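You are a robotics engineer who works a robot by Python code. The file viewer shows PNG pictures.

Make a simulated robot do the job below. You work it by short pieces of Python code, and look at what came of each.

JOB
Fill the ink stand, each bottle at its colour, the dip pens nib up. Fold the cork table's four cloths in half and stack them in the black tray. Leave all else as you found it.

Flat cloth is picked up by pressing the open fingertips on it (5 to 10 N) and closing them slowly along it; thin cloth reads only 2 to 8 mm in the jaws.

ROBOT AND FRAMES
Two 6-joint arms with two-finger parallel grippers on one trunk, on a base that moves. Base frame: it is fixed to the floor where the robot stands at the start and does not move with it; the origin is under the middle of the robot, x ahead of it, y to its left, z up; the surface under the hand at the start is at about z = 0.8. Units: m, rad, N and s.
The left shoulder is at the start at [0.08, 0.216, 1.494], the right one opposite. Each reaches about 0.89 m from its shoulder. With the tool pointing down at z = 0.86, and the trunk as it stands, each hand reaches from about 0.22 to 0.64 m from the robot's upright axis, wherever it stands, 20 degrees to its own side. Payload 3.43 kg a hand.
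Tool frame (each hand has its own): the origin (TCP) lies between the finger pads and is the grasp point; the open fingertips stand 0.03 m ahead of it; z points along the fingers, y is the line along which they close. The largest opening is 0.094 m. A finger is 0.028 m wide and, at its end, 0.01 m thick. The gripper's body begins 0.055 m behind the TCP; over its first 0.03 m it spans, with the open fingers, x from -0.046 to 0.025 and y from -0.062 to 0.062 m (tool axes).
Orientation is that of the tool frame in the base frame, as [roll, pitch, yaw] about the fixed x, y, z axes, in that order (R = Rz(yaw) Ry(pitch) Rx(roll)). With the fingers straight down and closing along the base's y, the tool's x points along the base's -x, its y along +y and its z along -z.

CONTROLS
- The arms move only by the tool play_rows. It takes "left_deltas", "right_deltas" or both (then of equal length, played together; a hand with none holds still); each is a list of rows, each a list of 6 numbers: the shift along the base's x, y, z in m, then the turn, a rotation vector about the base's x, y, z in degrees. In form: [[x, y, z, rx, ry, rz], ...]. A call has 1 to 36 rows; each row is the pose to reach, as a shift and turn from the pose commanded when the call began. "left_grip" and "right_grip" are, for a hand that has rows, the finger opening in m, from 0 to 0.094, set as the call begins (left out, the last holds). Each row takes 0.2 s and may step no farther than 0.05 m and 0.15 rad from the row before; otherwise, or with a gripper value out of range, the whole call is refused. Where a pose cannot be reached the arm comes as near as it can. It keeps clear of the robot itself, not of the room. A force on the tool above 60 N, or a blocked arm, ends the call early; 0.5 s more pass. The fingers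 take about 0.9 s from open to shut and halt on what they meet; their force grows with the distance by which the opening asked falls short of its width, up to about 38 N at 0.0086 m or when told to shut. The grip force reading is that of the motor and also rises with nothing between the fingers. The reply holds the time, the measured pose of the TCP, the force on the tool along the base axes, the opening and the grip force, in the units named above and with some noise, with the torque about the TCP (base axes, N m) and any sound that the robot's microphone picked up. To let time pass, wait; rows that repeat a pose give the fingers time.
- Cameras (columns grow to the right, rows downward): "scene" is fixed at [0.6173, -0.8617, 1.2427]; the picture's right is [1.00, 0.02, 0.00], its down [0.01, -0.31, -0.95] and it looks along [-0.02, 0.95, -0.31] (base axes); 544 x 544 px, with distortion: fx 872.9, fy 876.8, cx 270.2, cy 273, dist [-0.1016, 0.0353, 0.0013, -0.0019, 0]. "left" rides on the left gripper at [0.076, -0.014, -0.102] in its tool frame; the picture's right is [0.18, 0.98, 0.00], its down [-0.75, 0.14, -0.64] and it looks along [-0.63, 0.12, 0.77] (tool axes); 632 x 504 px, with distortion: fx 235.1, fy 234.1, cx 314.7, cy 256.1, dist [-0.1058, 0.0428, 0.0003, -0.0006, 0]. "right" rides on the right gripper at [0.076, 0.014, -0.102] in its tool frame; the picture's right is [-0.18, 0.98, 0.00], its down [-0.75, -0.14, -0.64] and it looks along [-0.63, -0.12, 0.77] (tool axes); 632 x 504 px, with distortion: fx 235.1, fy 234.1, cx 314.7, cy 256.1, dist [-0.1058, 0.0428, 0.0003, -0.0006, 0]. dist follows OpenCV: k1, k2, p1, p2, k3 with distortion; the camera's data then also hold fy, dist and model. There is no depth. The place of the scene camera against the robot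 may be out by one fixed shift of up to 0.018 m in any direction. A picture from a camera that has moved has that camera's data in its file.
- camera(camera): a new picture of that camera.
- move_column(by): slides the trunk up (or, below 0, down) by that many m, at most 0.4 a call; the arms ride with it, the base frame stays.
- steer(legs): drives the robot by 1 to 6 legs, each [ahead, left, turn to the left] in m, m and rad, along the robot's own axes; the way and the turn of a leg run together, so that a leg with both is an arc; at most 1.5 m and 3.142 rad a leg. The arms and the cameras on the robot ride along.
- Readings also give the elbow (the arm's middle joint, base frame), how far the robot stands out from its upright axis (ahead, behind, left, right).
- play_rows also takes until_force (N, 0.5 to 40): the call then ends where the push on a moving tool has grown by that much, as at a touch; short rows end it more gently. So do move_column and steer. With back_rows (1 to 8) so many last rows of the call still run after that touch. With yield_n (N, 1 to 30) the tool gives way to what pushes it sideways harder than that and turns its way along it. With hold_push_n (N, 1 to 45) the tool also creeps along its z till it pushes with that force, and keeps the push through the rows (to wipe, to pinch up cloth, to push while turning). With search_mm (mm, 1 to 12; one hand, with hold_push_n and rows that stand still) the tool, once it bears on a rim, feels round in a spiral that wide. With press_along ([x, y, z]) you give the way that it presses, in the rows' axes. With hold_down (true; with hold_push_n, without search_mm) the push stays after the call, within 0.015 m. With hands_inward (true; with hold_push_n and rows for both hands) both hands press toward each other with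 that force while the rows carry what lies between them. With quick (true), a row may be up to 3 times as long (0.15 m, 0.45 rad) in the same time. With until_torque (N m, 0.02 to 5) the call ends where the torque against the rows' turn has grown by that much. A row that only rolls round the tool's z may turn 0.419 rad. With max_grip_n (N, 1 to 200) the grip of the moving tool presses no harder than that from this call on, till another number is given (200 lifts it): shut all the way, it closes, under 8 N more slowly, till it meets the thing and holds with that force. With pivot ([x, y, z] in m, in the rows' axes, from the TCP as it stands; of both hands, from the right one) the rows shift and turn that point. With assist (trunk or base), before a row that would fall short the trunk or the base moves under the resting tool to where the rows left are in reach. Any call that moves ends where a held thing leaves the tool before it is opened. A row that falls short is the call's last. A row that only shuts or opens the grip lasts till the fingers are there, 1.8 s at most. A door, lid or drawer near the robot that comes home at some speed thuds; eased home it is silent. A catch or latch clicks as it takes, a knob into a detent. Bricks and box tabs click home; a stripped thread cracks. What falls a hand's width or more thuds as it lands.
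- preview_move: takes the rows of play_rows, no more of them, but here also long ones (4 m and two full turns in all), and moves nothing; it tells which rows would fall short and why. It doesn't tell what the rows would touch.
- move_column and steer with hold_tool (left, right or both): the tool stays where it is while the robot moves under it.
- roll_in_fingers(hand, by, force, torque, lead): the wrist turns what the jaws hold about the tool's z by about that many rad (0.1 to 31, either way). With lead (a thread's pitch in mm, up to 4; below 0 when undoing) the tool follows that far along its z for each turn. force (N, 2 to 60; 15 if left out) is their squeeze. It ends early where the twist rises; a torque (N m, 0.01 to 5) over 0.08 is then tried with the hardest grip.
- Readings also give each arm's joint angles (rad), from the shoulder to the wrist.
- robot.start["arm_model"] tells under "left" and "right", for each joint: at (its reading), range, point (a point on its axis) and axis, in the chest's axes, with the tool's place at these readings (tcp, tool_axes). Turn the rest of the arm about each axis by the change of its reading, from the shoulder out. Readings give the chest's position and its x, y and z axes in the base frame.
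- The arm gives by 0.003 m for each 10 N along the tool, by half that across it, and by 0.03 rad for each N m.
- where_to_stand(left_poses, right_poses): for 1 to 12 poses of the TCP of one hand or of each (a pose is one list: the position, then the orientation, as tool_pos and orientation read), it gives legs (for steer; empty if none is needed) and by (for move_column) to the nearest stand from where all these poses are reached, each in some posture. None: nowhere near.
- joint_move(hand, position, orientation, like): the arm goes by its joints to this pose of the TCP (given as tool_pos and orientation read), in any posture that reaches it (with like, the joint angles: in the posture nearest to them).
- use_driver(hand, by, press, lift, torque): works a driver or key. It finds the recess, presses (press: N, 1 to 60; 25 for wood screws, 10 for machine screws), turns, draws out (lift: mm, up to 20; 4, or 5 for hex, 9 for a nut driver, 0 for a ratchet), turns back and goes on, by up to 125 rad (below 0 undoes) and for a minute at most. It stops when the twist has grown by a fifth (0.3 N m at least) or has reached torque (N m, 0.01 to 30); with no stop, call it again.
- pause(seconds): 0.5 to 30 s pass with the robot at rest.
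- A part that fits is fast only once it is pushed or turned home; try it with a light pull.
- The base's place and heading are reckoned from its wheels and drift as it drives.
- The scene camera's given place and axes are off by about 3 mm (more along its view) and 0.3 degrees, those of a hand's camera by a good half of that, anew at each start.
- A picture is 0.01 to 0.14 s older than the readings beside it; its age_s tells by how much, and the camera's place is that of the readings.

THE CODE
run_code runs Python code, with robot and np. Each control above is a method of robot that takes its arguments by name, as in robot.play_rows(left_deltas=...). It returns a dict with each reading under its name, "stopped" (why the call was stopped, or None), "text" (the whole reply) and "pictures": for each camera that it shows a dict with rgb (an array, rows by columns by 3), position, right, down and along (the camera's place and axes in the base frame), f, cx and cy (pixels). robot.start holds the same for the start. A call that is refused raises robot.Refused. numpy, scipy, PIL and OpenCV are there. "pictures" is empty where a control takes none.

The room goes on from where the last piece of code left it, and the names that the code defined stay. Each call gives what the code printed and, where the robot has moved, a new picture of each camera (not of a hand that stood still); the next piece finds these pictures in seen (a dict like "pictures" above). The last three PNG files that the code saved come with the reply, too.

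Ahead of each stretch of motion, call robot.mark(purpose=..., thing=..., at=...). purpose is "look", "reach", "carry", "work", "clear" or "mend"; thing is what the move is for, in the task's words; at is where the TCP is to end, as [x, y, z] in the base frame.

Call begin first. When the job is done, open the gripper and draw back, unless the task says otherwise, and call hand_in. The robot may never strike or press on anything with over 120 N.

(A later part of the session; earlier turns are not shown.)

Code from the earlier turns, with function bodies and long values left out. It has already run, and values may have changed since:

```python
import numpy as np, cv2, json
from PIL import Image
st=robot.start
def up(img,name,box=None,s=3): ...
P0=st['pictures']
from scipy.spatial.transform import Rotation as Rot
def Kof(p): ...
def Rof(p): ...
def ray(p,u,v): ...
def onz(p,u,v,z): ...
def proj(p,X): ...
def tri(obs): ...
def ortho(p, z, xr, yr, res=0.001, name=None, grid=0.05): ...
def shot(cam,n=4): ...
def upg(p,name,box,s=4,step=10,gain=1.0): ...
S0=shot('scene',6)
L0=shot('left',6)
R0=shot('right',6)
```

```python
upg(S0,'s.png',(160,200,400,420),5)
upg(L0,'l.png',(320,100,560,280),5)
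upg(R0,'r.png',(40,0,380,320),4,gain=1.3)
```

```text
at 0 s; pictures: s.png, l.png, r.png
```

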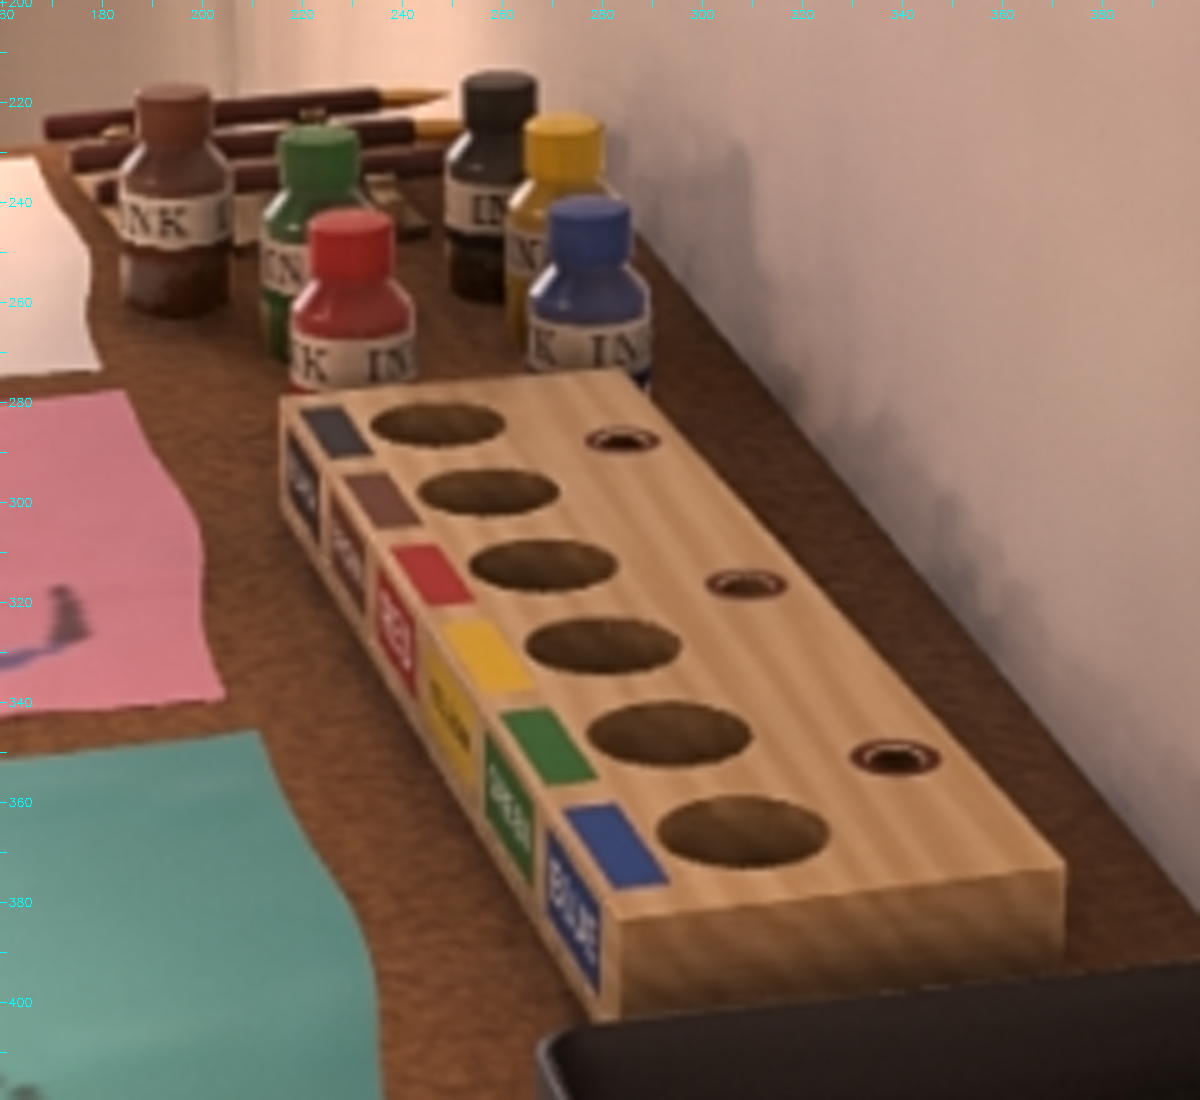

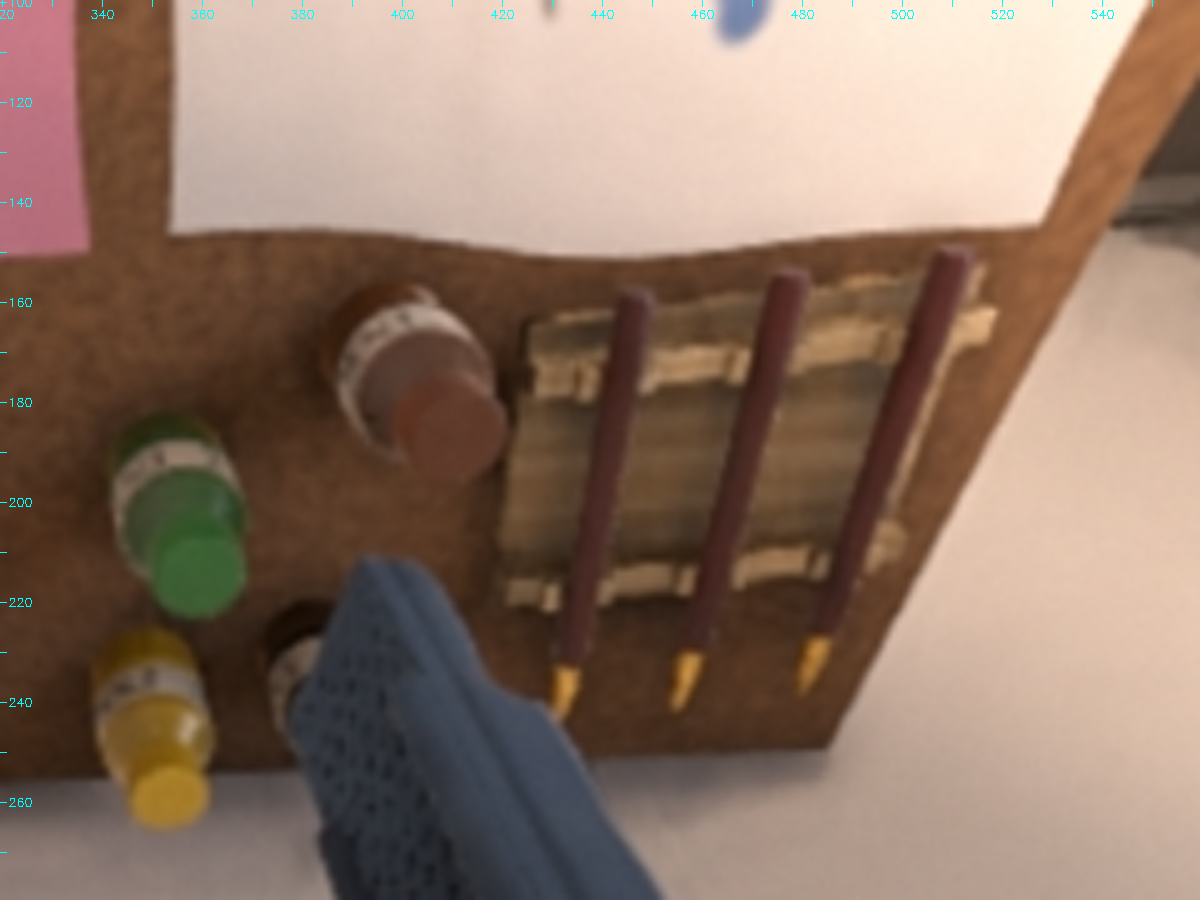

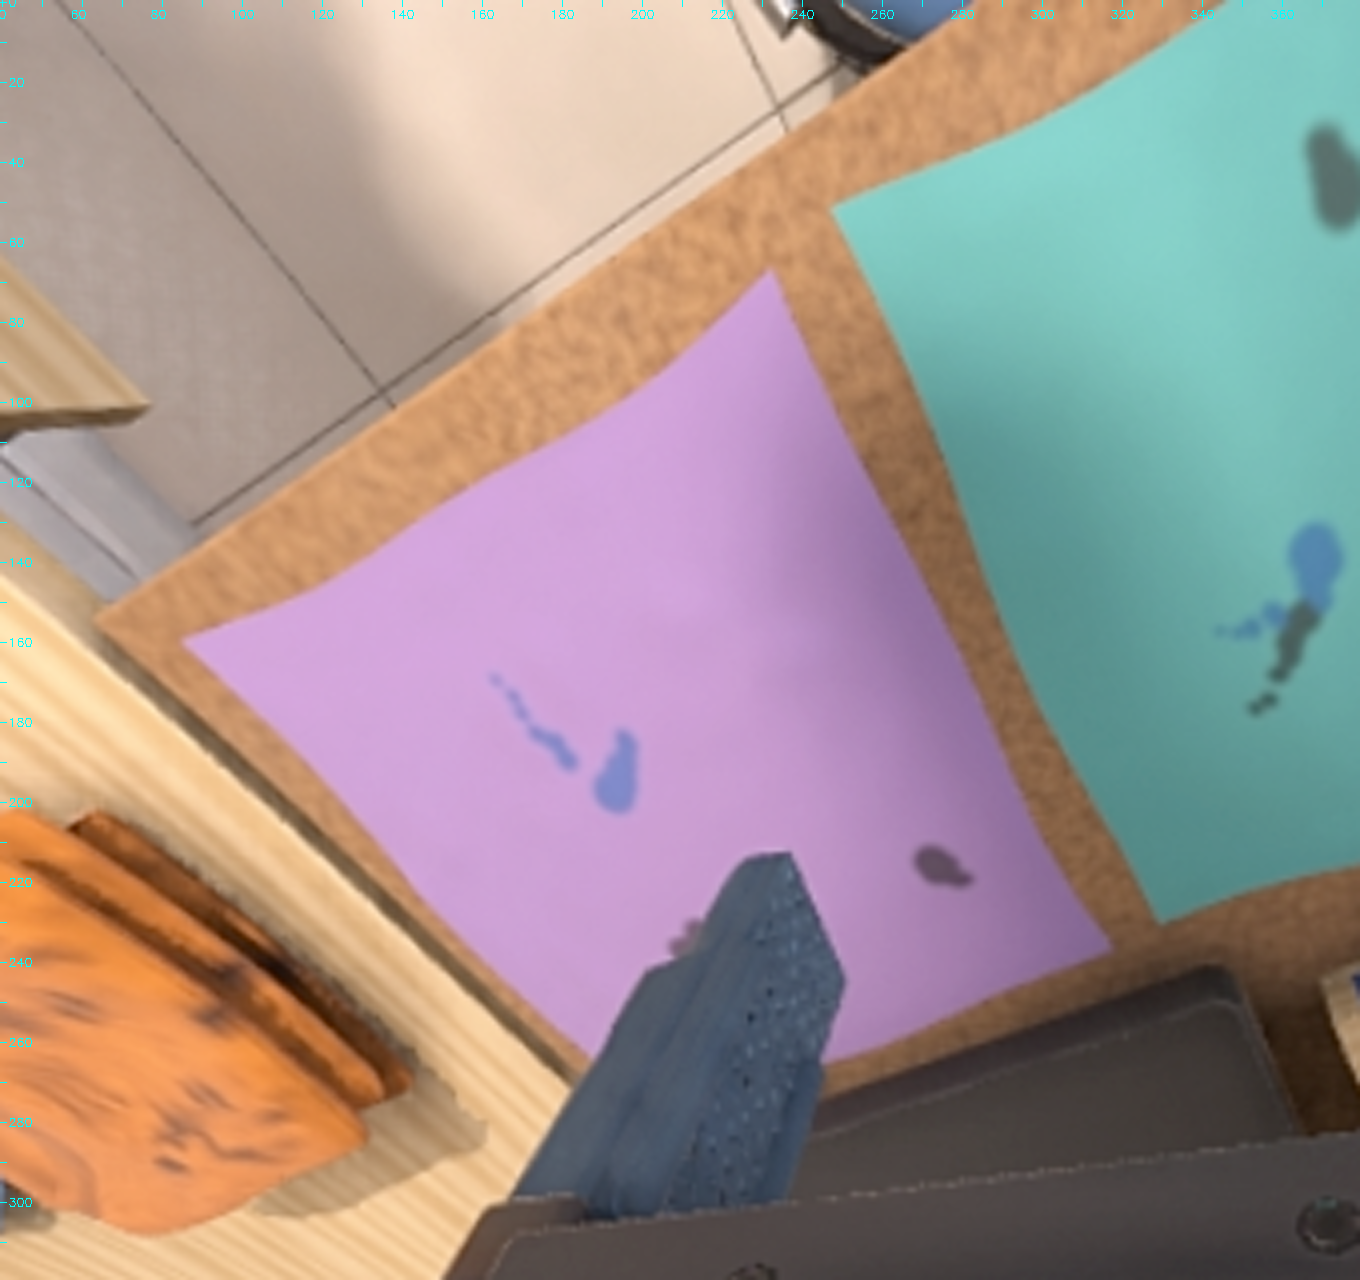

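```python
from scipy.optimize import least_squares
def cv(box,s,d): return {k:(box[0]+x/s-.5,box[1]+y/s-.5) for k,(x,y) in d.items()}
oS=cv((0,200),4,dict(cW_fl=(669,125),cW_fr=(721,295),cW_nr=(62,331),cW_nl=(104,155),cP_fl=(739,312),cP_fr=(821,556),cP_nr=(11,615),cP_nl=(68,353),cG_fl=(847,585),cG_fr=(981,975),cG_nl=(19,646),cV_fl=(1018,1019),cd1=(425,648),cd2=(457,659),cd3=(486,674),cd4=(509,688),cT_nl=(58,153)))
oS.update(cv((160,200),5,dict(wblack=(438,424),wbrown=(488,492),wred=(543,565),wyellow=(603,646),wgreen=(670,734),wblue=(743,832),wh1=(622,440),wh2=(746,584),wh3=(895,758),wnl=(280,397),wfl=(622,368),wfr=(1064,861),wnr=(617,920),
  bbrown=(174,92),bgreen=(320,134),bred=(350,219),bblack=(499,79),byellow=(563,122),bblue=(589,205),p3b=(44,128),p3n=(380,98),p3t=(450,94),p2b=(70,159),p2n=(415,130),p1b=(99,191))))
oL=cv((0,0),4,dict(cG_fl=(614,655),cP_fr=(666,639),cd1=(280,156),cd2=(270,205),cd3=(251,248),cd4=(229,278),wblue=(297,915),wgreen=(423,903),wyellow=(546,888),wred=(673,874),wh3=(434,996),wnr=(130,840),wfr=(338,1037),wnl=(1021,738),wfl=(1075,968),bred=(1150,857),bblue=(1171,1020)))
oL.update(cv((320,100),5,dict(cP_fl=(91,250),cW_fr=(169,236),cW_fl=(1044,223),bbrown=(457,438),bgreen=(199,578),byellow=(169,799),p1b=(635,297),p1n=(569,668),p2b=(791,277),p2n=(690,653),p2t=(675,714),p3b=(955,255),p3n=(822,638),p3t=(800,697),cT_fl=(828,748))))
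oR=cv((320,0),4,dict(cG_fl=(678,706),cP_fr=(743,671),cG_fr=(41,924),cd1=(615,322),cd2=(575,375),cd3=(535,422),cd4=(498,458),wyellow=(597,960),wred=(747,906),wbrown=(915,849),wblack=(1122,781),wh2=(672,1015),wh1=(983,914),wnr=(201,988),wfl=(1201,882)))
oR.update(cv((40,0),4,dict(cV_fl=(1113,947),cV_nl=(771,268),cV_nr=(182,640),cG_nr=(832,208),cT_nr=(95,620))))
def adj(p,x):
    q=dict(p); R=Rot.from_rotvec(x[3:6]).as_matrix()
    q['position']=np.array(p['position'])+x[:3]
    for k in ('right','down','along'): q[k]=R@np.array(p[k])
    return q
names=sorted(set(oS)|set(oL)|set(oR)); grp={'c':0,'w':1,'b':2,'p':3}; z0=[0.801,0.83,0.875,0.83]
x0=[0]*18+z0
for n in names:
    for p,o in ((L0,oL),(R0,oR),(S0,oS)):
        if n in o: x0+=list(onz(p,*o[n],z0[grp[n[0]]])[:2]); break
def res(x):
    r=list(x[:3]/0.012)+list(x[3:6]/0.005)+list(x[6:9]/0.0015)+list(x[9:12]/0.003)+list(x[12:15]/0.0015)+list(x[15:18]/0.003)
    for j,(p,o) in enumerate(((S0,oS),(L0,oL),(R0,oR))):
        q=adj(p,x[6*j:6*j+6]); ks=[i for i,n in enumerate(names) if n in o]
        X=np.array([[x[22+2*i],x[23+2*i],x[18+grp[names[i][0]]]] for i in ks])
        r+=list(((proj(q,X)-np.array([o[names[i]] for i in ks]))/0.5).ravel())
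    return np.array(r)
sol=least_squares(res,np.array(x0,float),loss='soft_l1'); x=sol.x
print(x[:6],x[6:12],x[12:18],x[18:22],np.sqrt(np.mean(sol.fun[18:]**2)))
camadj={'scene':x[:6].copy(),'left':x[6:12].copy(),'right':x[12:18].copy()}
W={n:np.array([x[22+2*i],x[23+2*i],x[18+grp[n[0]]]]) for i,n in enumerate(names)}
th=np.radians(12.6); 
Vd=np.array([np.cos(th),np.sin(th),0]); Ud=np.array([-np.sin(th),np.cos(th),0]); Zd=np.array([0,0,1.])
def T(p): p=np.asarray(p); return np.array([p@Vd,p@Ud,p[2]])
def B(v,u,z): return v*Vd+u*Ud+z*Zd
for n in names: print(n,W[n],T(W[n]))
```

```text
[ 0.012  -0.0072 -0.0162 -0.002   0.0027  0.0011] [ 0.001  -0.0002 -0.001   0.0026  0.0013 -0.0005] [-0.0013  0.0003  0.0012 -0.0004  0.0007  0.0014] [0.7985 0.8333 0.8695 0.8199] 1.3938294331808059
bblack [0.5812 0.5091 0.8695] [0.6783 0.3701 0.8695]
bblue [0.612  0.3621 0.8695] [0.6763 0.2198 0.8695]
bbrown [0.4766 0.4921 0.8695] [0.5725 0.3763 0.8695]
bgreen [0.5275 0.4407 0.8695] [0.611  0.315  0.8695]
bred [0.5432 0.3465 0.8695] [0.6057 0.2197 0.8695]
byellow [0.6032 0.4549 0.8695] [0.6879 0.3123 0.8695]
cG_fl [0.533  0.1371 0.7985] [0.5501 0.0175 0.7985]
cG_fr [ 0.587  -0.1067  0.7985] [ 0.5496 -0.2322  0.7985]
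cG_nl [0.2862 0.0846 0.7985] [0.2978 0.0201 0.7985]
cG_nr [ 0.3408 -0.1594  0.7985] [ 0.2978 -0.2299  0.7985]
cP_fl [0.4685 0.4024 0.7985] [0.545  0.2905 0.7985]
cP_fr [0.5234 0.1579 0.7985] [0.5453 0.04   0.7985]
cP_nl [0.2213 0.3513 0.7985] [0.2926 0.2946 0.7985]
cP_nr [0.2765 0.1077 0.7985] [0.2933 0.0448 0.7985]
cT_fl [0.5876 0.7295 0.7985] [0.7326 0.5837 0.7985]
cT_nl [0.135  0.6221 0.7985] [0.2675 0.5776 0.7985]
cT_nr [ 0.3937 -0.4494  0.7985] [ 0.2862 -0.5244  0.7985]
cV_fl [ 0.5966 -0.1281  0.7985] [ 0.5543 -0.2552  0.7985]
cV_nl [ 0.3497 -0.1807  0.7985] [ 0.3019 -0.2526  0.7985]
cV_nr [ 0.4044 -0.426   0.7985] [ 0.3017 -0.504   0.7985]
cW_fl [0.4049 0.6684 0.7985] [0.5409 0.564  0.7985]
cW_fr [0.4599 0.4227 0.7985] [0.5411 0.3122 0.7985]
cW_nl [0.1571 0.6189 0.7985] [0.2883 0.5697 0.7985]
cW_nr [0.2113 0.3766 0.7985] [0.2884 0.3214 0.7985]
cd1 [0.4101 0.0867 0.7985] [ 0.4192 -0.0048  0.7985]
cd2 [0.4213 0.0781 0.7985] [ 0.4282 -0.0157  0.7985]
cd3 [0.4319 0.0681 0.7985] [ 0.4363 -0.0277  0.7985]
cd4 [0.4404 0.0584 0.7985] [ 0.4425 -0.0391  0.7985]
p1b [0.4441 0.5488 0.8199] [0.5531 0.4387 0.8199]
p1n [0.5618 0.591  0.8199] [0.6772 0.4542 0.8199]
p2b [0.4295 0.589  0.8199] [0.5477 0.4811 0.8199]
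p2n [0.5473 0.6296 0.8199] [0.6715 0.495  0.8199]
p2t [0.5722 0.6391 0.8199] [0.6979 0.4989 0.8199]
p3b [0.4149 0.6304 0.8199] [0.5424 0.5247 0.8199]
p3n [0.5325 0.6724 0.8199] [0.6663 0.5401 0.8199]
p3t [0.5569 0.6806 0.8199] [0.6919 0.5428 0.8199]
wblack [0.5718 0.2712 0.8333] [0.6171 0.1399 0.8333]
wblue [0.651  0.0004 0.8333] [ 0.6354 -0.1417  0.8333]
wbrown [0.5876 0.2169 0.8333] [0.6208 0.0835 0.8333]
wfl [0.6218 0.3214 0.8333] [0.677  0.178  0.8333]
wfr [ 0.7197 -0.0135  0.8333] [ 0.6994 -0.1702  0.8333]
wgreen [0.6353 0.0548 0.8333] [ 0.632  -0.0851  0.8333]
wh1 [0.6231 0.2564 0.8333] [0.664  0.1143 0.8333]
wh2 [0.6548 0.1488 0.8333] [0.6715 0.0024 0.8333]
wh3 [0.6862 0.0409 0.8333] [ 0.6786 -0.1098  0.8333]
wnl [0.5258 0.2961 0.8333] [0.5777 0.1742 0.8333]
wnr [ 0.6241 -0.0429  0.8333] [ 0.5997 -0.178   0.8333]
wred [0.6033 0.1626 0.8333] [0.6243 0.0271 0.8333]
wyellow [0.6192 0.1087 0.8333] [ 0.628  -0.029   0.8333]
at 0 s; pictures: none, as the robot has not moved
```

```python
AM=st['arm_model']
def rodr(a,t):
    K=np.array([[0,-a[2],a[1]],[a[2],0,-a[0]],[-a[1],a[0],0]]); return np.eye(3)+np.sin(t)*K+(1-np.cos(t))*K@K
def fk(hand,q):
    m=AM[hand]; R=np.eye(3); t=np.zeros(3); pts=[];axs=[]
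    for i in range(7):
        p=np.array(m['point'][i]); a=np.array(m['axis'][i]); pts.append(R@p+t); axs.append(R@a)
        if i==2: continue
        a=a/np.linalg.norm(a); Ri=rodr(a,q[i]-m['at'][i])
        t=R@(p-Ri@p)+t; R=R@Ri
    return R@np.array(m['tcp'])+t, R@np.array(m['tool_axes']).T, np.array(pts),np.array(axs)
IDX=[0,1,3,4,5,6]
def ik(hand,pos,R,q0,chest=(0,0,1.4937),hd=0.0,lim=True):
    Rz=rodr(np.array([0,0,1.]),hd); p=Rz.T@(np.array(pos)-np.array(chest)); Rt=Rz.T@R
    q=np.array(q0,float); rg=np.array(AM[hand]['range'])
    for it in range(150):
        P,Rc,pts,axs=fk(hand,q); e=np.r_[p-P,0.3*Rot.from_matrix(Rt@Rc.T).as_rotvec()]
        if np.linalg.norm(e)<2e-5: break
        J=np.array([np.r_[np.cross(axs[i],P-pts[i]),0.3*axs[i]] for i in IDX]).T
        dq=np.linalg.solve(J.T@J+1e-4*np.eye(6),J.T@e); dq*=min(1,0.3/np.abs(dq).max())
        q[IDX]+=dq
        if lim: q=np.clip(q,rg[:,0],rg[:,1])
    return q,np.linalg.norm(e),(Rz@pts.T).T+np.array(chest)
Rdown=np.diag([-1.,1,-1])
def Rz_(d): return rodr(np.array([0,0,1.]),np.radians(d))
def RT(yaw=0,tilt=0,spin=0):
    # yaw: heading relative to table normal; tilt: fingers lean toward that heading; spin about the vertical before tilting
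    return Rz_(np.degrees(th)+yaw)@rodr(np.array([0,1.,0]),-np.radians(tilt))@Rz_(spin)@Rdown
print(RT(0,20)[:,2])
qL=np.array(AM['left']['at']);qR=np.array(AM['right']['at'])
for dz in (0,-0.08,-0.12,-0.16,-0.2):
    print('trunk',dz)
    for n in ('bred','byellow','bblack','bbrown','wblack','wblue'):
        o=[]
        for tilt in (0,15,25):
            p=W[n].copy(); p[2]=0.88
            q,e,pts=ik('left',p,RT(0,tilt),qL,(0,0,1.4937+dz)); o.append('%d: e%.3f el%.2f w%.2f'%(tilt,e,q[3],q[5]))
        print('  ',n,o)
# sizes
Sa=adj(S0,camadj['scene']);La=adj(L0,camadj['left']);Ra=adj(R0,camadj['right'])
def orthoT(p,z,vr,ur,res=0.0005,name=None,grid=0.02,gain=1.0,marks=()):
    vs=np.arange(vr[1],vr[0],-res); us=np.arange(ur[1],ur[0],-res)
    U,V=np.meshgrid(us,vs); X=V[...,None]*Vd+U[...,None]*Ud+z*Zd
    uv=proj(p,X).astype(np.float32)
    im=cv2.remap(np.ascontiguousarray(p['rgb']),uv[...,0],uv[...,1],cv2.INTER_CUBIC)
    im=np.clip(255*(im/255.)**(1/gain),0,255).astype(np.uint8)
    if grid:
        ov=im.copy()
        for x in np.arange(np.ceil(vr[0]/grid)*grid,vr[1],grid):
            r=int(round((vr[1]-x)/res)); cv2.line(ov,(0,r),(im.shape[1],r),(255,255,0),1)
        for y in np.arange(np.ceil(ur[0]/grid)*grid,ur[1],grid):
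            c=int(round((ur[1]-y)/res)); cv2.line(ov,(c,0),(c,im.shape[0]),(255,255,0),1)
        im=cv2.addWeighted(ov,.22,im,.78,0)
        for x in np.arange(np.ceil(vr[0]/grid)*grid,vr[1],grid):
            r=int(round((vr[1]-x)/res)); cv2.putText(im,'%.2f'%x,(2,r-2),0,0.38,(0,255,255),1)
        for y in np.arange(np.ceil(ur[0]/grid)*grid,ur[1],grid):
            c=int(round((ur[1]-y)/res)); cv2.putText(im,'%.2f'%y,(c+2,12),0,0.38,(0,255,255),1)
    for (v,u,r) in marks:
        cv2.circle(im,(int(round((ur[1]-u)/res*16)),int(round((vr[1]-v)/res*16))),int(round(r/res*16)),(0,255,0),1,cv2.LINE_AA,4)
    if name: Image.fromarray(im).save(name)
    return im
mk=[(*T(W[n])[:2],0.0195) for n in ('wblack','wbrown','wred','wyellow','wgreen','wblue')]+[(*T(W[n])[:2],0.006) for n in ('wh1','wh2','wh3')]
a=[orthoT(p,0.8333,(0.55,0.76),(-0.4,0.2),0.0005,marks=mk,gain=1.3) for p in (Sa,La,Ra)]
Image.fromarray(np.vstack(a)).save('s.png')
orthoT(La,0.82,(0.5,0.76),(0.3,0.62),0.0003,'l.png',gain=1.3)
```

```text
[ 0.3338  0.0746 -0.9397]
trunk 0
   bred ['0: e0.000 el1.01 w-1.40', '15: e0.000 el1.24 w-1.20', '25: e0.000 el1.32 w-1.02']
   byellow ['0: e0.022 el0.03 w-0.96', '15: e0.000 el0.64 w-0.99', '25: e0.000 el0.84 w-0.88']
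   bblack ['0: e0.026 el0.03 w-0.96', '15: e0.000 el0.55 w-0.96', '25: e0.000 el0.77 w-0.87']
   bbrown ['0: e0.000 el0.99 w-1.40', '15: e0.000 el1.21 w-1.22', '25: e0.000 el1.29 w-1.06']
   wblack ['0: e0.000 el0.92 w-1.37', '15: e0.000 el1.18 w-1.19', '25: e0.000 el1.27 w-1.01']
   wblue ['0: e0.051 el0.33 w-1.14', '15: e0.021 el0.34 w-0.91', '25: e0.007 el0.31 w-0.75']
trunk -0.08
   bred ['0: e0.000 el1.32 w-1.68', '15: e0.000 el1.52 w-1.46', '25: e0.000 el1.61 w-1.28']
   byellow ['0: e0.000 el0.72 w-1.43', '15: e0.000 el1.08 w-1.32', '25: e0.000 el1.21 w-1.18']
   bblack ['0: e0.000 el0.65 w-1.40', '15: e0.000 el1.03 w-1.31', '25: e0.000 el1.17 w-1.18']
   bbrown ['0: e0.000 el1.31 w-1.68', '15: e0.000 el1.50 w-1.48', '25: e0.000 el1.57 w-1.32']
   wblack ['0: e0.000 el1.26 w-1.66', '15: e0.000 el1.47 w-1.45', '25: e0.000 el1.56 w-1.27']
   wblue ['0: e0.011 el0.34 w-1.25', '15: e0.000 el0.76 w-1.23', '25: e0.000 el0.92 w-1.15']
trunk -0.12
   bred ['0: e0.000 el1.44 w-1.80', '15: e0.000 el1.63 w-1.58', '25: e0.000 el1.72 w-1.40']
   byellow ['0: e0.000 el0.91 w-1.59', '15: e0.000 el1.21 w-1.45', '25: e0.000 el1.34 w-1.30']
   bblack ['0: e0.000 el0.86 w-1.57', '15: e0.000 el1.17 w-1.44', '25: e0.000 el1.30 w-1.31']
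   bbrown ['0: e0.000 el1.43 w-1.80', '15: e0.000 el1.61 w-1.60', '25: e0.000 el1.69 w-1.44']
   wblack ['0: e0.000 el1.37 w-1.78', '15: e0.000 el1.58 w-1.57', '25: e0.000 el1.67 w-1.39']
   wblue ['0: e0.000 el0.54 w-1.41', '15: e0.000 el0.95 w-1.38', '25: e0.000 el1.08 w-1.29']
trunk -0.16
   bred ['0: e0.000 el1.53 w-1.92', '15: e0.000 el1.73 w-1.70', '25: e0.000 el1.82 w-1.52']
   byellow ['0: e0.000 el1.04 w-1.72', '15: e0.000 el1.32 w-1.57', '25: e0.000 el1.45 w-1.42']
   bblack ['0: e0.000 el1.00 w-1.70', '15: e0.000 el1.29 w-1.56', '25: e0.000 el1.41 w-1.42']
   bbrown ['0: e0.000 el1.52 w-1.91', '15: e0.000 el1.70 w-1.72', '25: e0.000 el1.78 w-1.56']
   wblack ['0: e0.000 el1.47 w-1.90', '15: e0.000 el1.68 w-1.69', '25: e0.000 el1.77 w-1.51']
   wblue ['0: e0.000 el0.76 w-1.59', '15: e0.000 el1.08 w-1.51', '25: e0.000 el1.20 w-1.41']
trunk -0.2
   bred ['0: e0.008 el1.61 w-2.01', '15: e0.000 el1.81 w-1.82', '25: e0.000 el1.90 w-1.64']
   byellow ['0: e0.000 el1.14 w-1.83', '15: e0.000 el1.41 w-1.68', '25: e0.000 el1.54 w-1.54']
   bblack ['0: e0.000 el1.11 w-1.82', '15: e0.000 el1.38 w-1.67', '25: e0.000 el1.50 w-1.54']
   bbrown ['0: e0.007 el1.60 w-2.01', '15: e0.000 el1.78 w-1.83', '25: e0.000 el1.87 w-1.67']
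   wblack ['0: e0.000 el1.56 w-2.01', '15: e0.000 el1.76 w-1.81', '25: e0.000 el1.86 w-1.63']
   wblue ['0: e0.000 el0.90 w-1.72', '15: e0.000 el1.18 w-1.62', '25: e0.000 el1.30 w-1.52']
at 0 s; pictures: s.png, l.png
```

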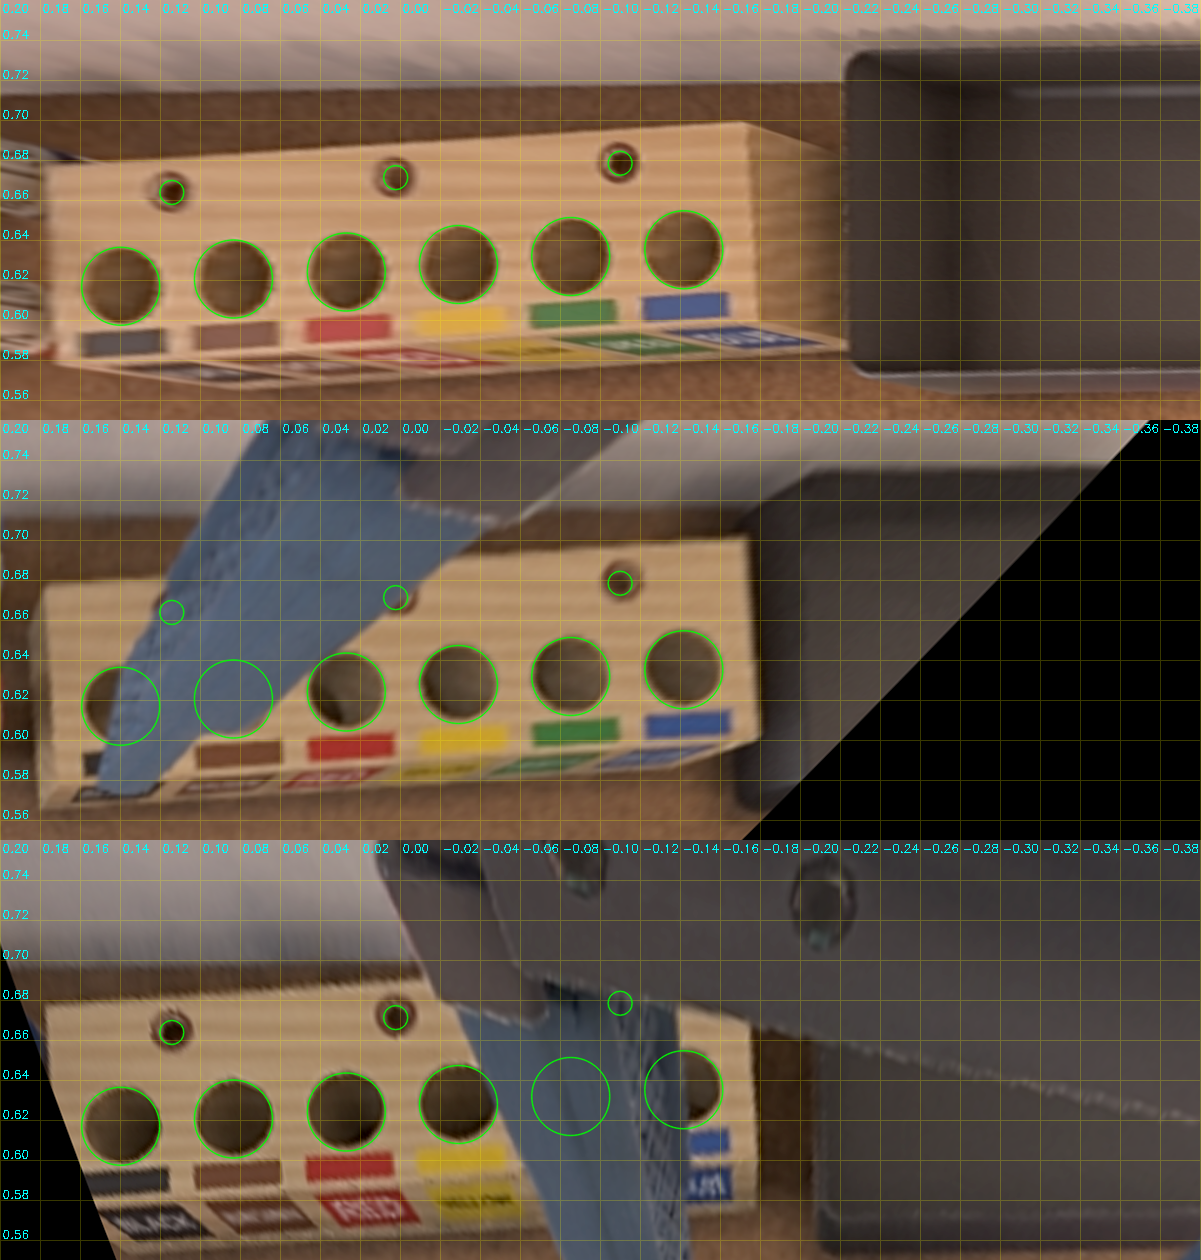

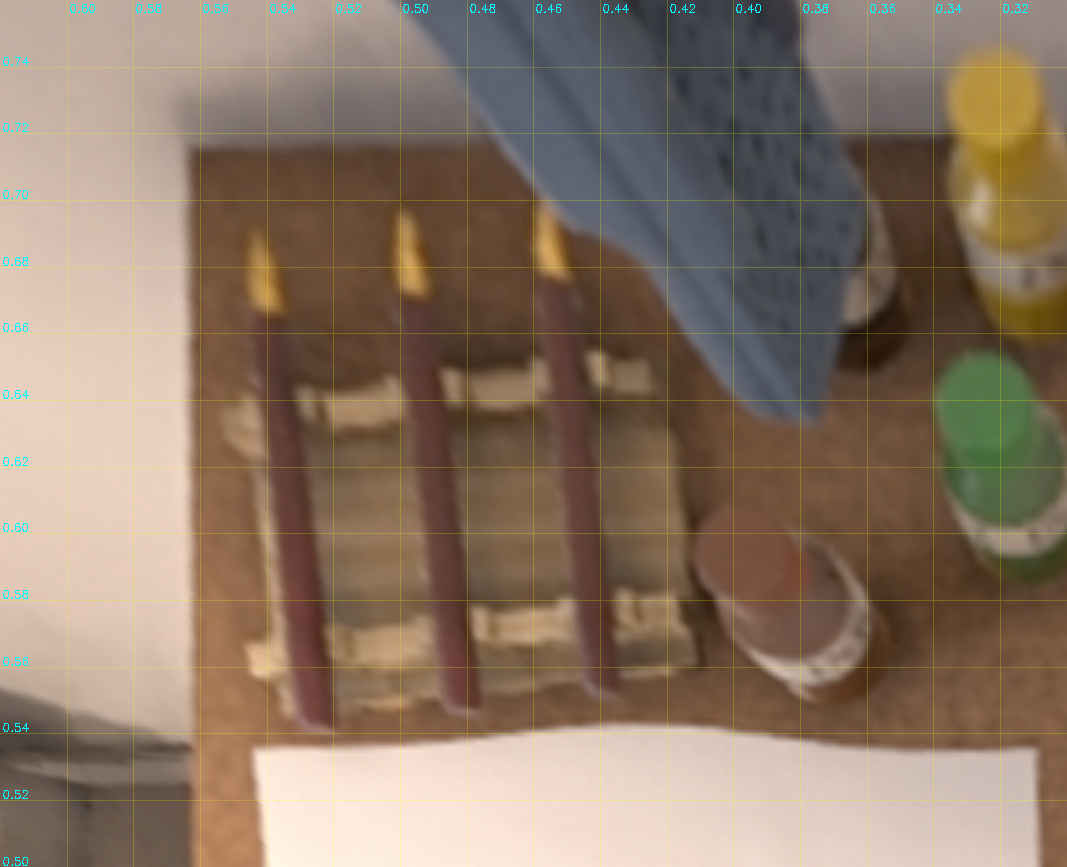

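```python
def reach(hand,tip,R,dz,base=(0,0,0),off=0.03,q0=None):
    c=B(base[0],base[1],1.4937+dz)
    q,e,pts=ik(hand,B(*tip)-off*R[:,2],R,(qL if hand=='left' else qR) if q0 is None else q0,c,np.radians(base[2]))
    return q,e,pts
def ok(hand,tip,R,dz,base=(0,0,0),off=0.03):
    q,e,pts=reach(hand,tip,R,dz,base,off)
    return ('Y' if (e<1e-3 and q[3]>0.3) else ('W' if abs(q[5])>2.0 else 'F'))
for base in ((0,0,0),(0,0.12,0),(0.04,0.1,0),(0,0,12.6),(0,-0.1,0),(0,-0.1,12.6),(0,0.2,12.6),(0,0,30),(0,0.15,0)):
  print('base',base)
  for dz in (0,-0.06,-0.12,-0.18,-0.24):
    s='  dz %.2f '%dz
    s+='pens '+''.join(ok('left',t,RT(7,0),dz,base) for t in ((0.667,0.453,0.81),(0.662,0.494,0.81),(0.656,0.539,0.81)))
    s+=' holes '+''.join(ok('left',(*T(W[n])[:2],0.92),RT(-25,90),dz,base,0.02) for n in ('wh1','wh2','wh3'))
    for nm,uc in (('W',0.442),('P',0.167),('G',-0.106),('V',-0.379)):
        s+=' %s '%nm+''.join(ok(h,(v,uc+sg*0.1,z),RT(0,tl,-90*sg),dz,base) for v,z,tl in ((0.42,0.80,0),(0.48,0.97,35)) for h,sg in (('left',1),('right',-1)))
    s+=' tray '+''.join(ok(h,(v,-0.345+sg*0.1,z),RT(0,tl,-90*sg),dz,base) for v,z,tl in ((0.70,0.95,40),(0.62,0.815,40)) for h,sg in (('left',1),('right',-1)))
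    print(s)
print(RT(0,0,-90)[:,0])
for z in (0.1,0.2,0.3): print(onz(R0,262,14,z),onz(R0,243,3,z))
upg(S0,'s.png',(0,0,240,290),4,gain=1.3)
upg(R0,'r.png',(0,0,320,400),3)
```

```text
base (0, 0, 0)
  dz 0.00 pens FFF holes YFF W YFYF P YYYY G YYYY V FYYY tray FYFF
  dz -0.06 pens FFF holes YYY W YFYF P YYYY G YYYY V FYYY tray YYFY
  dz -0.12 pens FFF holes YYY W YFYF P YYYY G YYYY V YYYY tray YYYY
  dz -0.18 pens YYF holes YYY W YFYY P YYYY G YYYY V YYYY tray YYYY
  dz -0.24 pens YYY holes YYY W WFWY P WYWY G WWWY V YWYY tray YYYY
base (0, 0.12, 0)
  dz 0.00 pens FFF holes FFF W YFYY P YYYY G YYYY V FFFY tray FFFF
  dz -0.06 pens YFF holes YYF W YFYY P YYYY G YYYY V FYFY tray FFFF
  dz -0.12 pens YYY holes YYY W YFYY P YYYY G YYYY V FYYY tray FYFY
  dz -0.18 pens YYY holes YYY W YYYY P YYYY G YYYY V FYYY tray FYFY
  dz -0.24 pens YYY holes YYY W WYWY P WWWY G WWWY V FYYY tray FYFY
base (0.04, 0.1, 0)
  dz 0.00 pens FFF holes FYF W YFYY P YYYY G YYYY V FYFY tray FYFF
  dz -0.06 pens YYY holes YYY W YFYY P YYYY G YYYY V FYYY tray FYFY
  dz -0.12 pens YYY holes YYY W YYYY P YYYY G YYYY V FYYY tray FYFY
  dz -0.18 pens YYY holes YYY W YYYY P YYFY G YYYY V FYYY tray FYFY
  dz -0.24 pens YYY holes YYY W WYWY P WWWW G WWWW V YYYY tray YYYY
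base (0, 0, 12.6)
  dz 0.00 pens FFF holes FFF W YFYF P YYYY G YYYY V FYYY tray FYFY
  dz -0.06 pens FFF holes YYF W YFYY P YYYY G YYYY V FYYY tray FYFY
  dz -0.12 pens FFF holes YYY W YFYY P YYYY G YYYY V FYYY tray FYFY
  dz -0.18 pens FFF holes YYY W YFYY P YYYY G YYYY V YYYY tray YYYY
  dz -0.24 pens YYF holes YYY W WFYY P WWWY G WWWW V YWYW tray YYYY
base (0, -0.1, 0)
  dz 0.00 pens FFF holes YYF W FFYF P YFYY G YYYY V YYYY tray YYFY
  dz -0.06 pens FFF holes YYY W YFYF P YYYY G YYYY V YYYY tray YYYY
  dz -0.12 pens FFF holes YYY W YFYF P YYYY G YYYY V YYYY tray YYYY
  dz -0.18 pens FFF holes YYY W YFYF P YYYY G YYYY V YYYY tray YYYY
  dz -0.24 pens FFF holes YYY W YFYF P WYWY G WWWY V WWWY tray YYYY
base (0, -0.1, 12.6)
  dz 0.00 pens FFF holes FFF W FFYF P YFYY G YYYY V FYYY tray FYFY
  dz -0.06 pens FFF holes YYF W YFYF P YYYY G YYYY V YYYY tray YYFY
  dz -0.12 pens FFF holes YYY W YFYF P YYYY G YYYY V YYYY tray YYYY
  dz -0.18 pens FFF holes YYY W YFYF P YYYY G YYYY V YYYY tray YYYY
  dz -0.24 pens FFF holes YYY W YFYF P WYWY G WWWW V YWYW tray YYYY
base (0, 0.2, 12.6)
  dz 0.00 pens FFF holes FFF W YYYY P YYYY G FYYY V FFFY tray FFFF
  dz -0.06 pens FFF holes YFF W YYYY P YYYY G YYYY V FFFY tray FFFF
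  dz -0.12 pens YYY holes YYF W YYYY P YYYY G YYYY V FYFY tray FYFF
  dz -0.18 pens YYY holes YYF W YYYY P YYYY G YYYY V FYFY tray FYFY
  dz -0.24 pens YYY holes YYY W WYWY P WWWW G YWYW V FYFY tray FYFY
base (0, 0, 30)
  dz 0.00 pens FFF holes FFF W FFYY P YYYY G YYYY V FYFY tray FYFY
  dz -0.06 pens FFF holes YFF W YFYY P YYYY G YYYY V FYYY tray FYFY
  dz -0.12 pens FFF holes YYF W YFYY P YYYY G YYYY V FYYY tray FYFY
  dz -0.18 pens FFF holes YYY W YYYY P YYYY G YYYF V FYYY tray FYFY
  dz -0.24 pens FFF holes YYY W YYYY P WWYW G WWYW V FWYW tray FYFY
base (0, 0.15, 0)
  dz 0.00 pens FFF holes YFF W YFYY P YYYY G YYYY V FFFY tray FFFF
  dz -0.06 pens YYF holes YYF W YFYY P YYYY G YYYY V FFFY tray FFFF
  dz -0.12 pens YYY holes YYY W YYYY P YYYY G YYYY V FYFY tray FYFF
  dz -0.18 pens YYY holes YYY W YYYY P YYYY G YYYY V FYYY tray FYFY
  dz -0.24 pens YYY holes YYY W WYWY P WWWY G WWWY V FYYY tray FYFY
[-0.2181  0.9759  0.    ]
[ 0.2012 -0.229   0.1   ] [ 0.1694 -0.2788  0.1   ]
[ 0.2179 -0.2155  0.2   ] [ 0.1893 -0.2604  0.2   ]
[ 0.2347 -0.202   0.3   ] [ 0.2092 -0.242   0.3   ]
at 0 s; pictures: s.png, r.png
```

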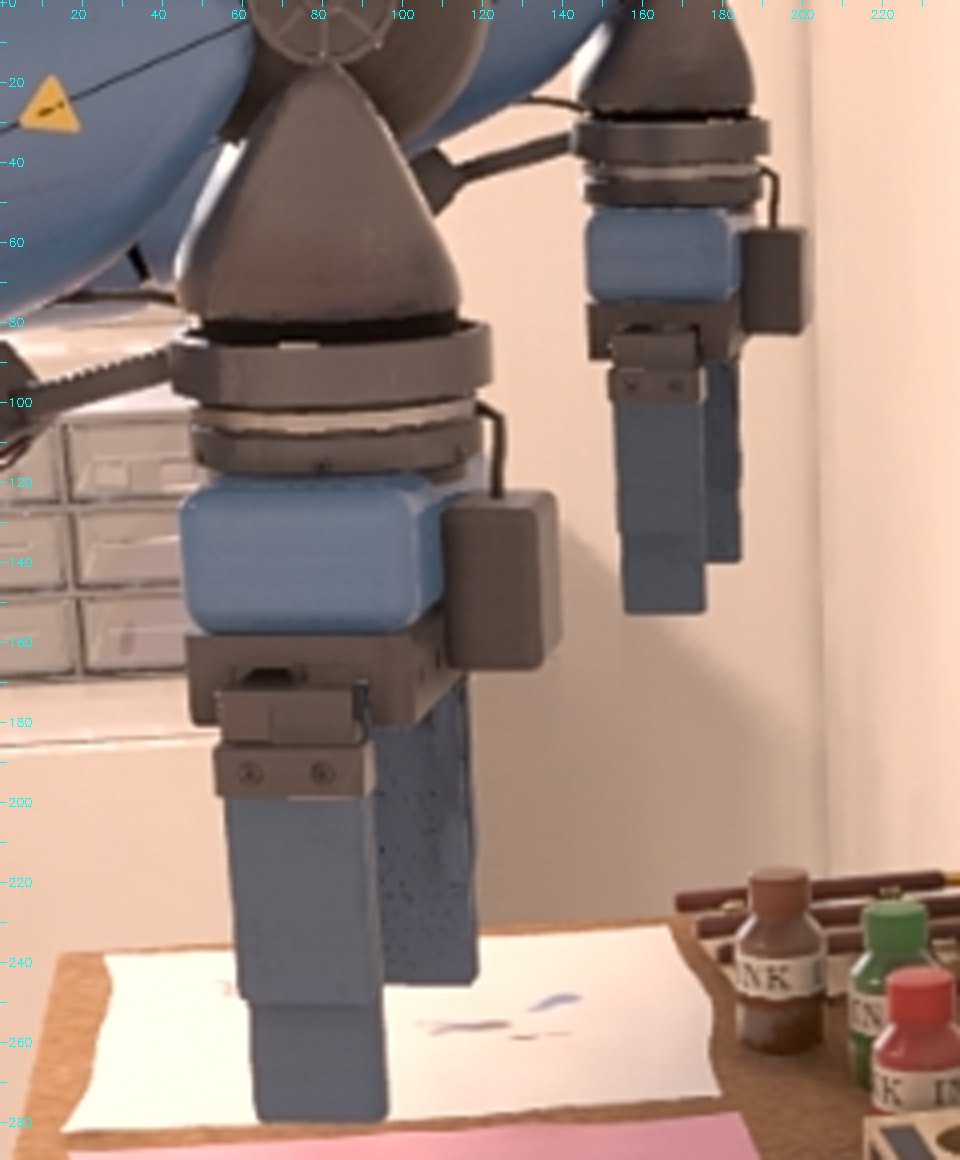

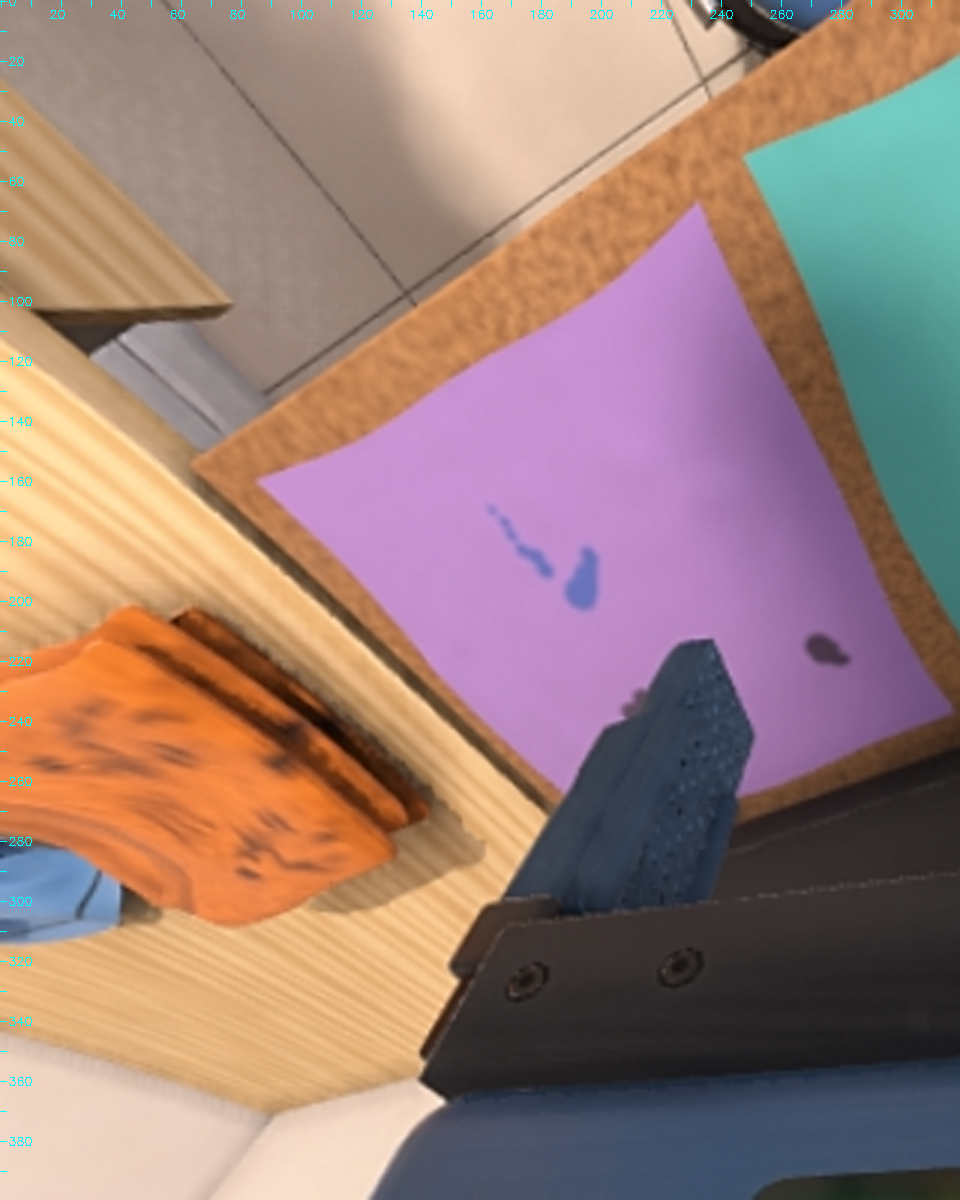

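```python
from scipy.spatial.transform import Slerp
def pose_of(r,h): return np.array(r[h+'_tool_pos'],float), Rot.from_euler('xyz',r[h+'_orientation']).as_matrix()
cmd={h:pose_of(st,h) for h in ('left','right')}
last=st
def sync(r,h): cmd[h]=pose_of(r,h)
def dense(poses,blend):
    # poses: list of (p,R); corners rounded
    P=np.array([p for p,_ in poses]); n=len(P); sl=Slerp(np.arange(n),Rot.from_matrix([R for _,R in poses]))
    f=lambda s:np.array([np.interp(s,np.arange(n),P[:,k]) for k in range(3)]).T
    S=np.linspace(0,n-1,60*(n-1)+1); X=f(S)
    for i in range(1,n-1):
        b=blend[i-1] if hasattr(blend,'__len__') else blend
        if b<=0: continue
        a=min(0.5,b/max(1e-6,np.linalg.norm(P[i]-P[i-1]))); c=min(0.5,b/max(1e-6,np.linalg.norm(P[i+1]-P[i])))
        A=f(np.array([i-a]))[0]; C=f(np.array([i+c]))[0]
        m=(S>i-a)&(S<i+c); t=np.where(S[m]<i,0.5*(S[m]-(i-a))/a,0.5+0.5*(S[m]-i)/c)[:,None]
        X[m]=(1-t)**2*A+2*t*(1-t)*P[i]+t**2*C
    return X,sl(S)
def plan(ways,v=0.04,w=0.12,blend=0.03,ease=2.0):
    D={h:dense([cmd[h]]+list(ps),blend) for h,ps in ways.items()}
    ds=np.max([np.maximum(np.linalg.norm(np.diff(X,axis=0),axis=1)/v,(R[1:]*R[:-1].inv()).magnitude()/w) for X,R in D.values()],axis=0)+1e-9
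    s=np.r_[0,np.cumsum(ds)]; L=s[-1]; e=min(ease,max(L,1e-6)); Tt=L+e; n=max(2,int(np.ceil(Tt)))
    t=np.arange(1,n+1)*Tt/n
    sv=np.where(t<e,t**2/(2*e),np.where(t>Tt-e,L-(Tt-t)**2/(2*e),t-e/2))
    idx=np.interp(sv,s,np.arange(len(s))); out={}
    for h,(X,R) in D.items():
        ar=np.arange(len(X)); Xs=np.array([np.interp(idx,ar,X[:,k]) for k in range(3)]).T
        out[h]=list(zip(Xs,Slerp(ar,R)(np.clip(idx,0,len(X)-1)).as_matrix()))
    return out
def rows_of(h,ps): 
    p0,R0_=cmd[h]; return [[float(a) for a in np.r_[p-p0,np.degrees(Rot.from_matrix(R@R0_.T).as_rotvec())]] for p,R in ps]
def show(r,hs=('left','right')):
    print('t',r['t'],'stopped',r['stopped'])
    for h in hs:
        p,R=pose_of(r,h); print(' ',h,'T',T(p),'err',(p-cmd[h][0])*1000,'rot',np.degrees(Rot.from_matrix(R@cmd[h][1].T).as_rotvec()).round(2),'F',r[h+'_wrist_force'],'gap',r[h+'_finger_gap'],'gf',r[h+'_gripper_force'])
def extra(r):
    for l in r['text'].split('\n'):
        if not (l.startswith(('left_','right_','t:','trunk','robot x','stands','chest'))): print('   |',l)
def play(pl,grips={},quiet=False,resync=False,**kw):
    global last
    args={h+'_deltas':rows_of(h,ps) for h,ps in pl.items()}
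    args.update({h+'_grip':float(g) for h,g in grips.items()})
    r=robot.play_rows(**args,**kw); last=r
    for h,ps in pl.items(): cmd[h]=ps[-1]
    if not quiet or r['stopped']: show(r,list(pl)); extra(r)
    for h in pl:
        if r['stopped'] or resync: sync(r,h)
    return r
def go(ways,grips={},v=0.04,w=0.12,blend=0.03,ease=2.0,hold=0,**kw):
    pl=plan(ways,v,w,blend,ease)
    for h in pl: pl[h]+= [pl[h][-1]]*hold
    return play(pl,grips,**kw)
def prev(ways,**kw):
    pl=plan(ways,**kw); r=robot.preview_move(**{h+'_deltas':rows_of(h,ps) for h,ps in pl.items()}); print(len(list(pl.values())[0]),'rows:',r['text'][:600])
def PT(pt,R,off=0.0): return (B(*pt)-off*R[:,2],R)
def column(by):
    global last
    c0=np.array(last['chest position']); r=robot.move_column(by=by); last=r
    for h in cmd: sync(r,h)
    show(r); extra(r); print(r['chest position']); return r
GO=0.022
Rb=RT(-8,20)
bv=T(W['bblue'])
wl=[PT((bv[0]-0.012,bv[1],0.915+0.15),Rb,GO)]
wr=[PT((0.42,-0.43,0.93+0.15),RT(0,20),0.03)]
prev({'left':wl,'right':wr})
```

```text
9 rows: every row is in reach
at 0 s; pictures: scene
```

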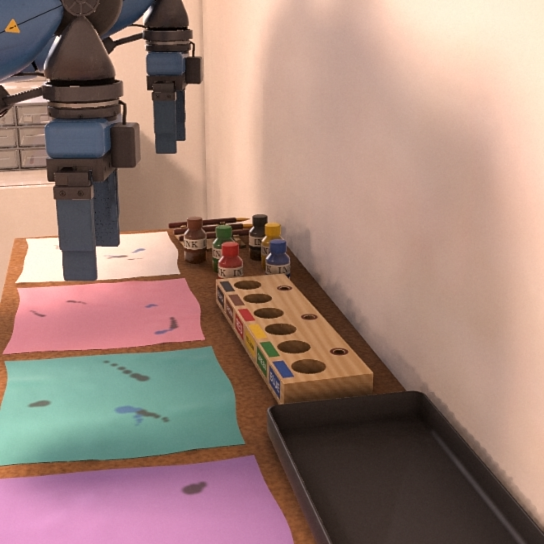

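```python
robot.mark(purpose='reach',thing='blue ink bottle',at=[float(a) for a in wl[0][0]-[0,0,0.15]])
r=go({'left':wl,'right':wr},{'left':0.046})
L1=shot('left');R1=shot('right')
r=column(-0.15)
L2=shot('left');R2=shot('right');S2=shot('scene')
```

```text
t 2.3 stopped None
  left T [0.6567 0.2208 1.0854] err [-0.1377 -0.1567 -0.2732] rot [-0.09 -0.    0.04] F [0.6, 0.4, -1.1] gap 0.0455 gf 0.0
  right T [ 0.4097 -0.4301  1.1081] err [ 0.0269 -0.1377 -0.0908] rot [ 0.   -0.11 -0.08] F [-0.5, 0.6, 0.9] gap 0.094 gf 0.1
   | left joints allow a turn about the tool's z of: [2.793, -3.142]
   | right joints allow a turn about the tool's z of: [3.491, -2.443]
t 4.7 stopped None
  left T [0.6569 0.2208 0.9362] err [0. 0. 0.] rot [0. 0. 0.] F [0.6, -0.6, 0.2] gap 0.0455 gf 0.1
  right T [ 0.4094 -0.43    0.9589] err [0. 0. 0.] rot [0. 0. 0.] F [-0.6, -2.1, -0.2] gap 0.094 gf 0.1
[0.0001, 0.0, 1.3438]
at 5 s; pictures: scene, right, left
```

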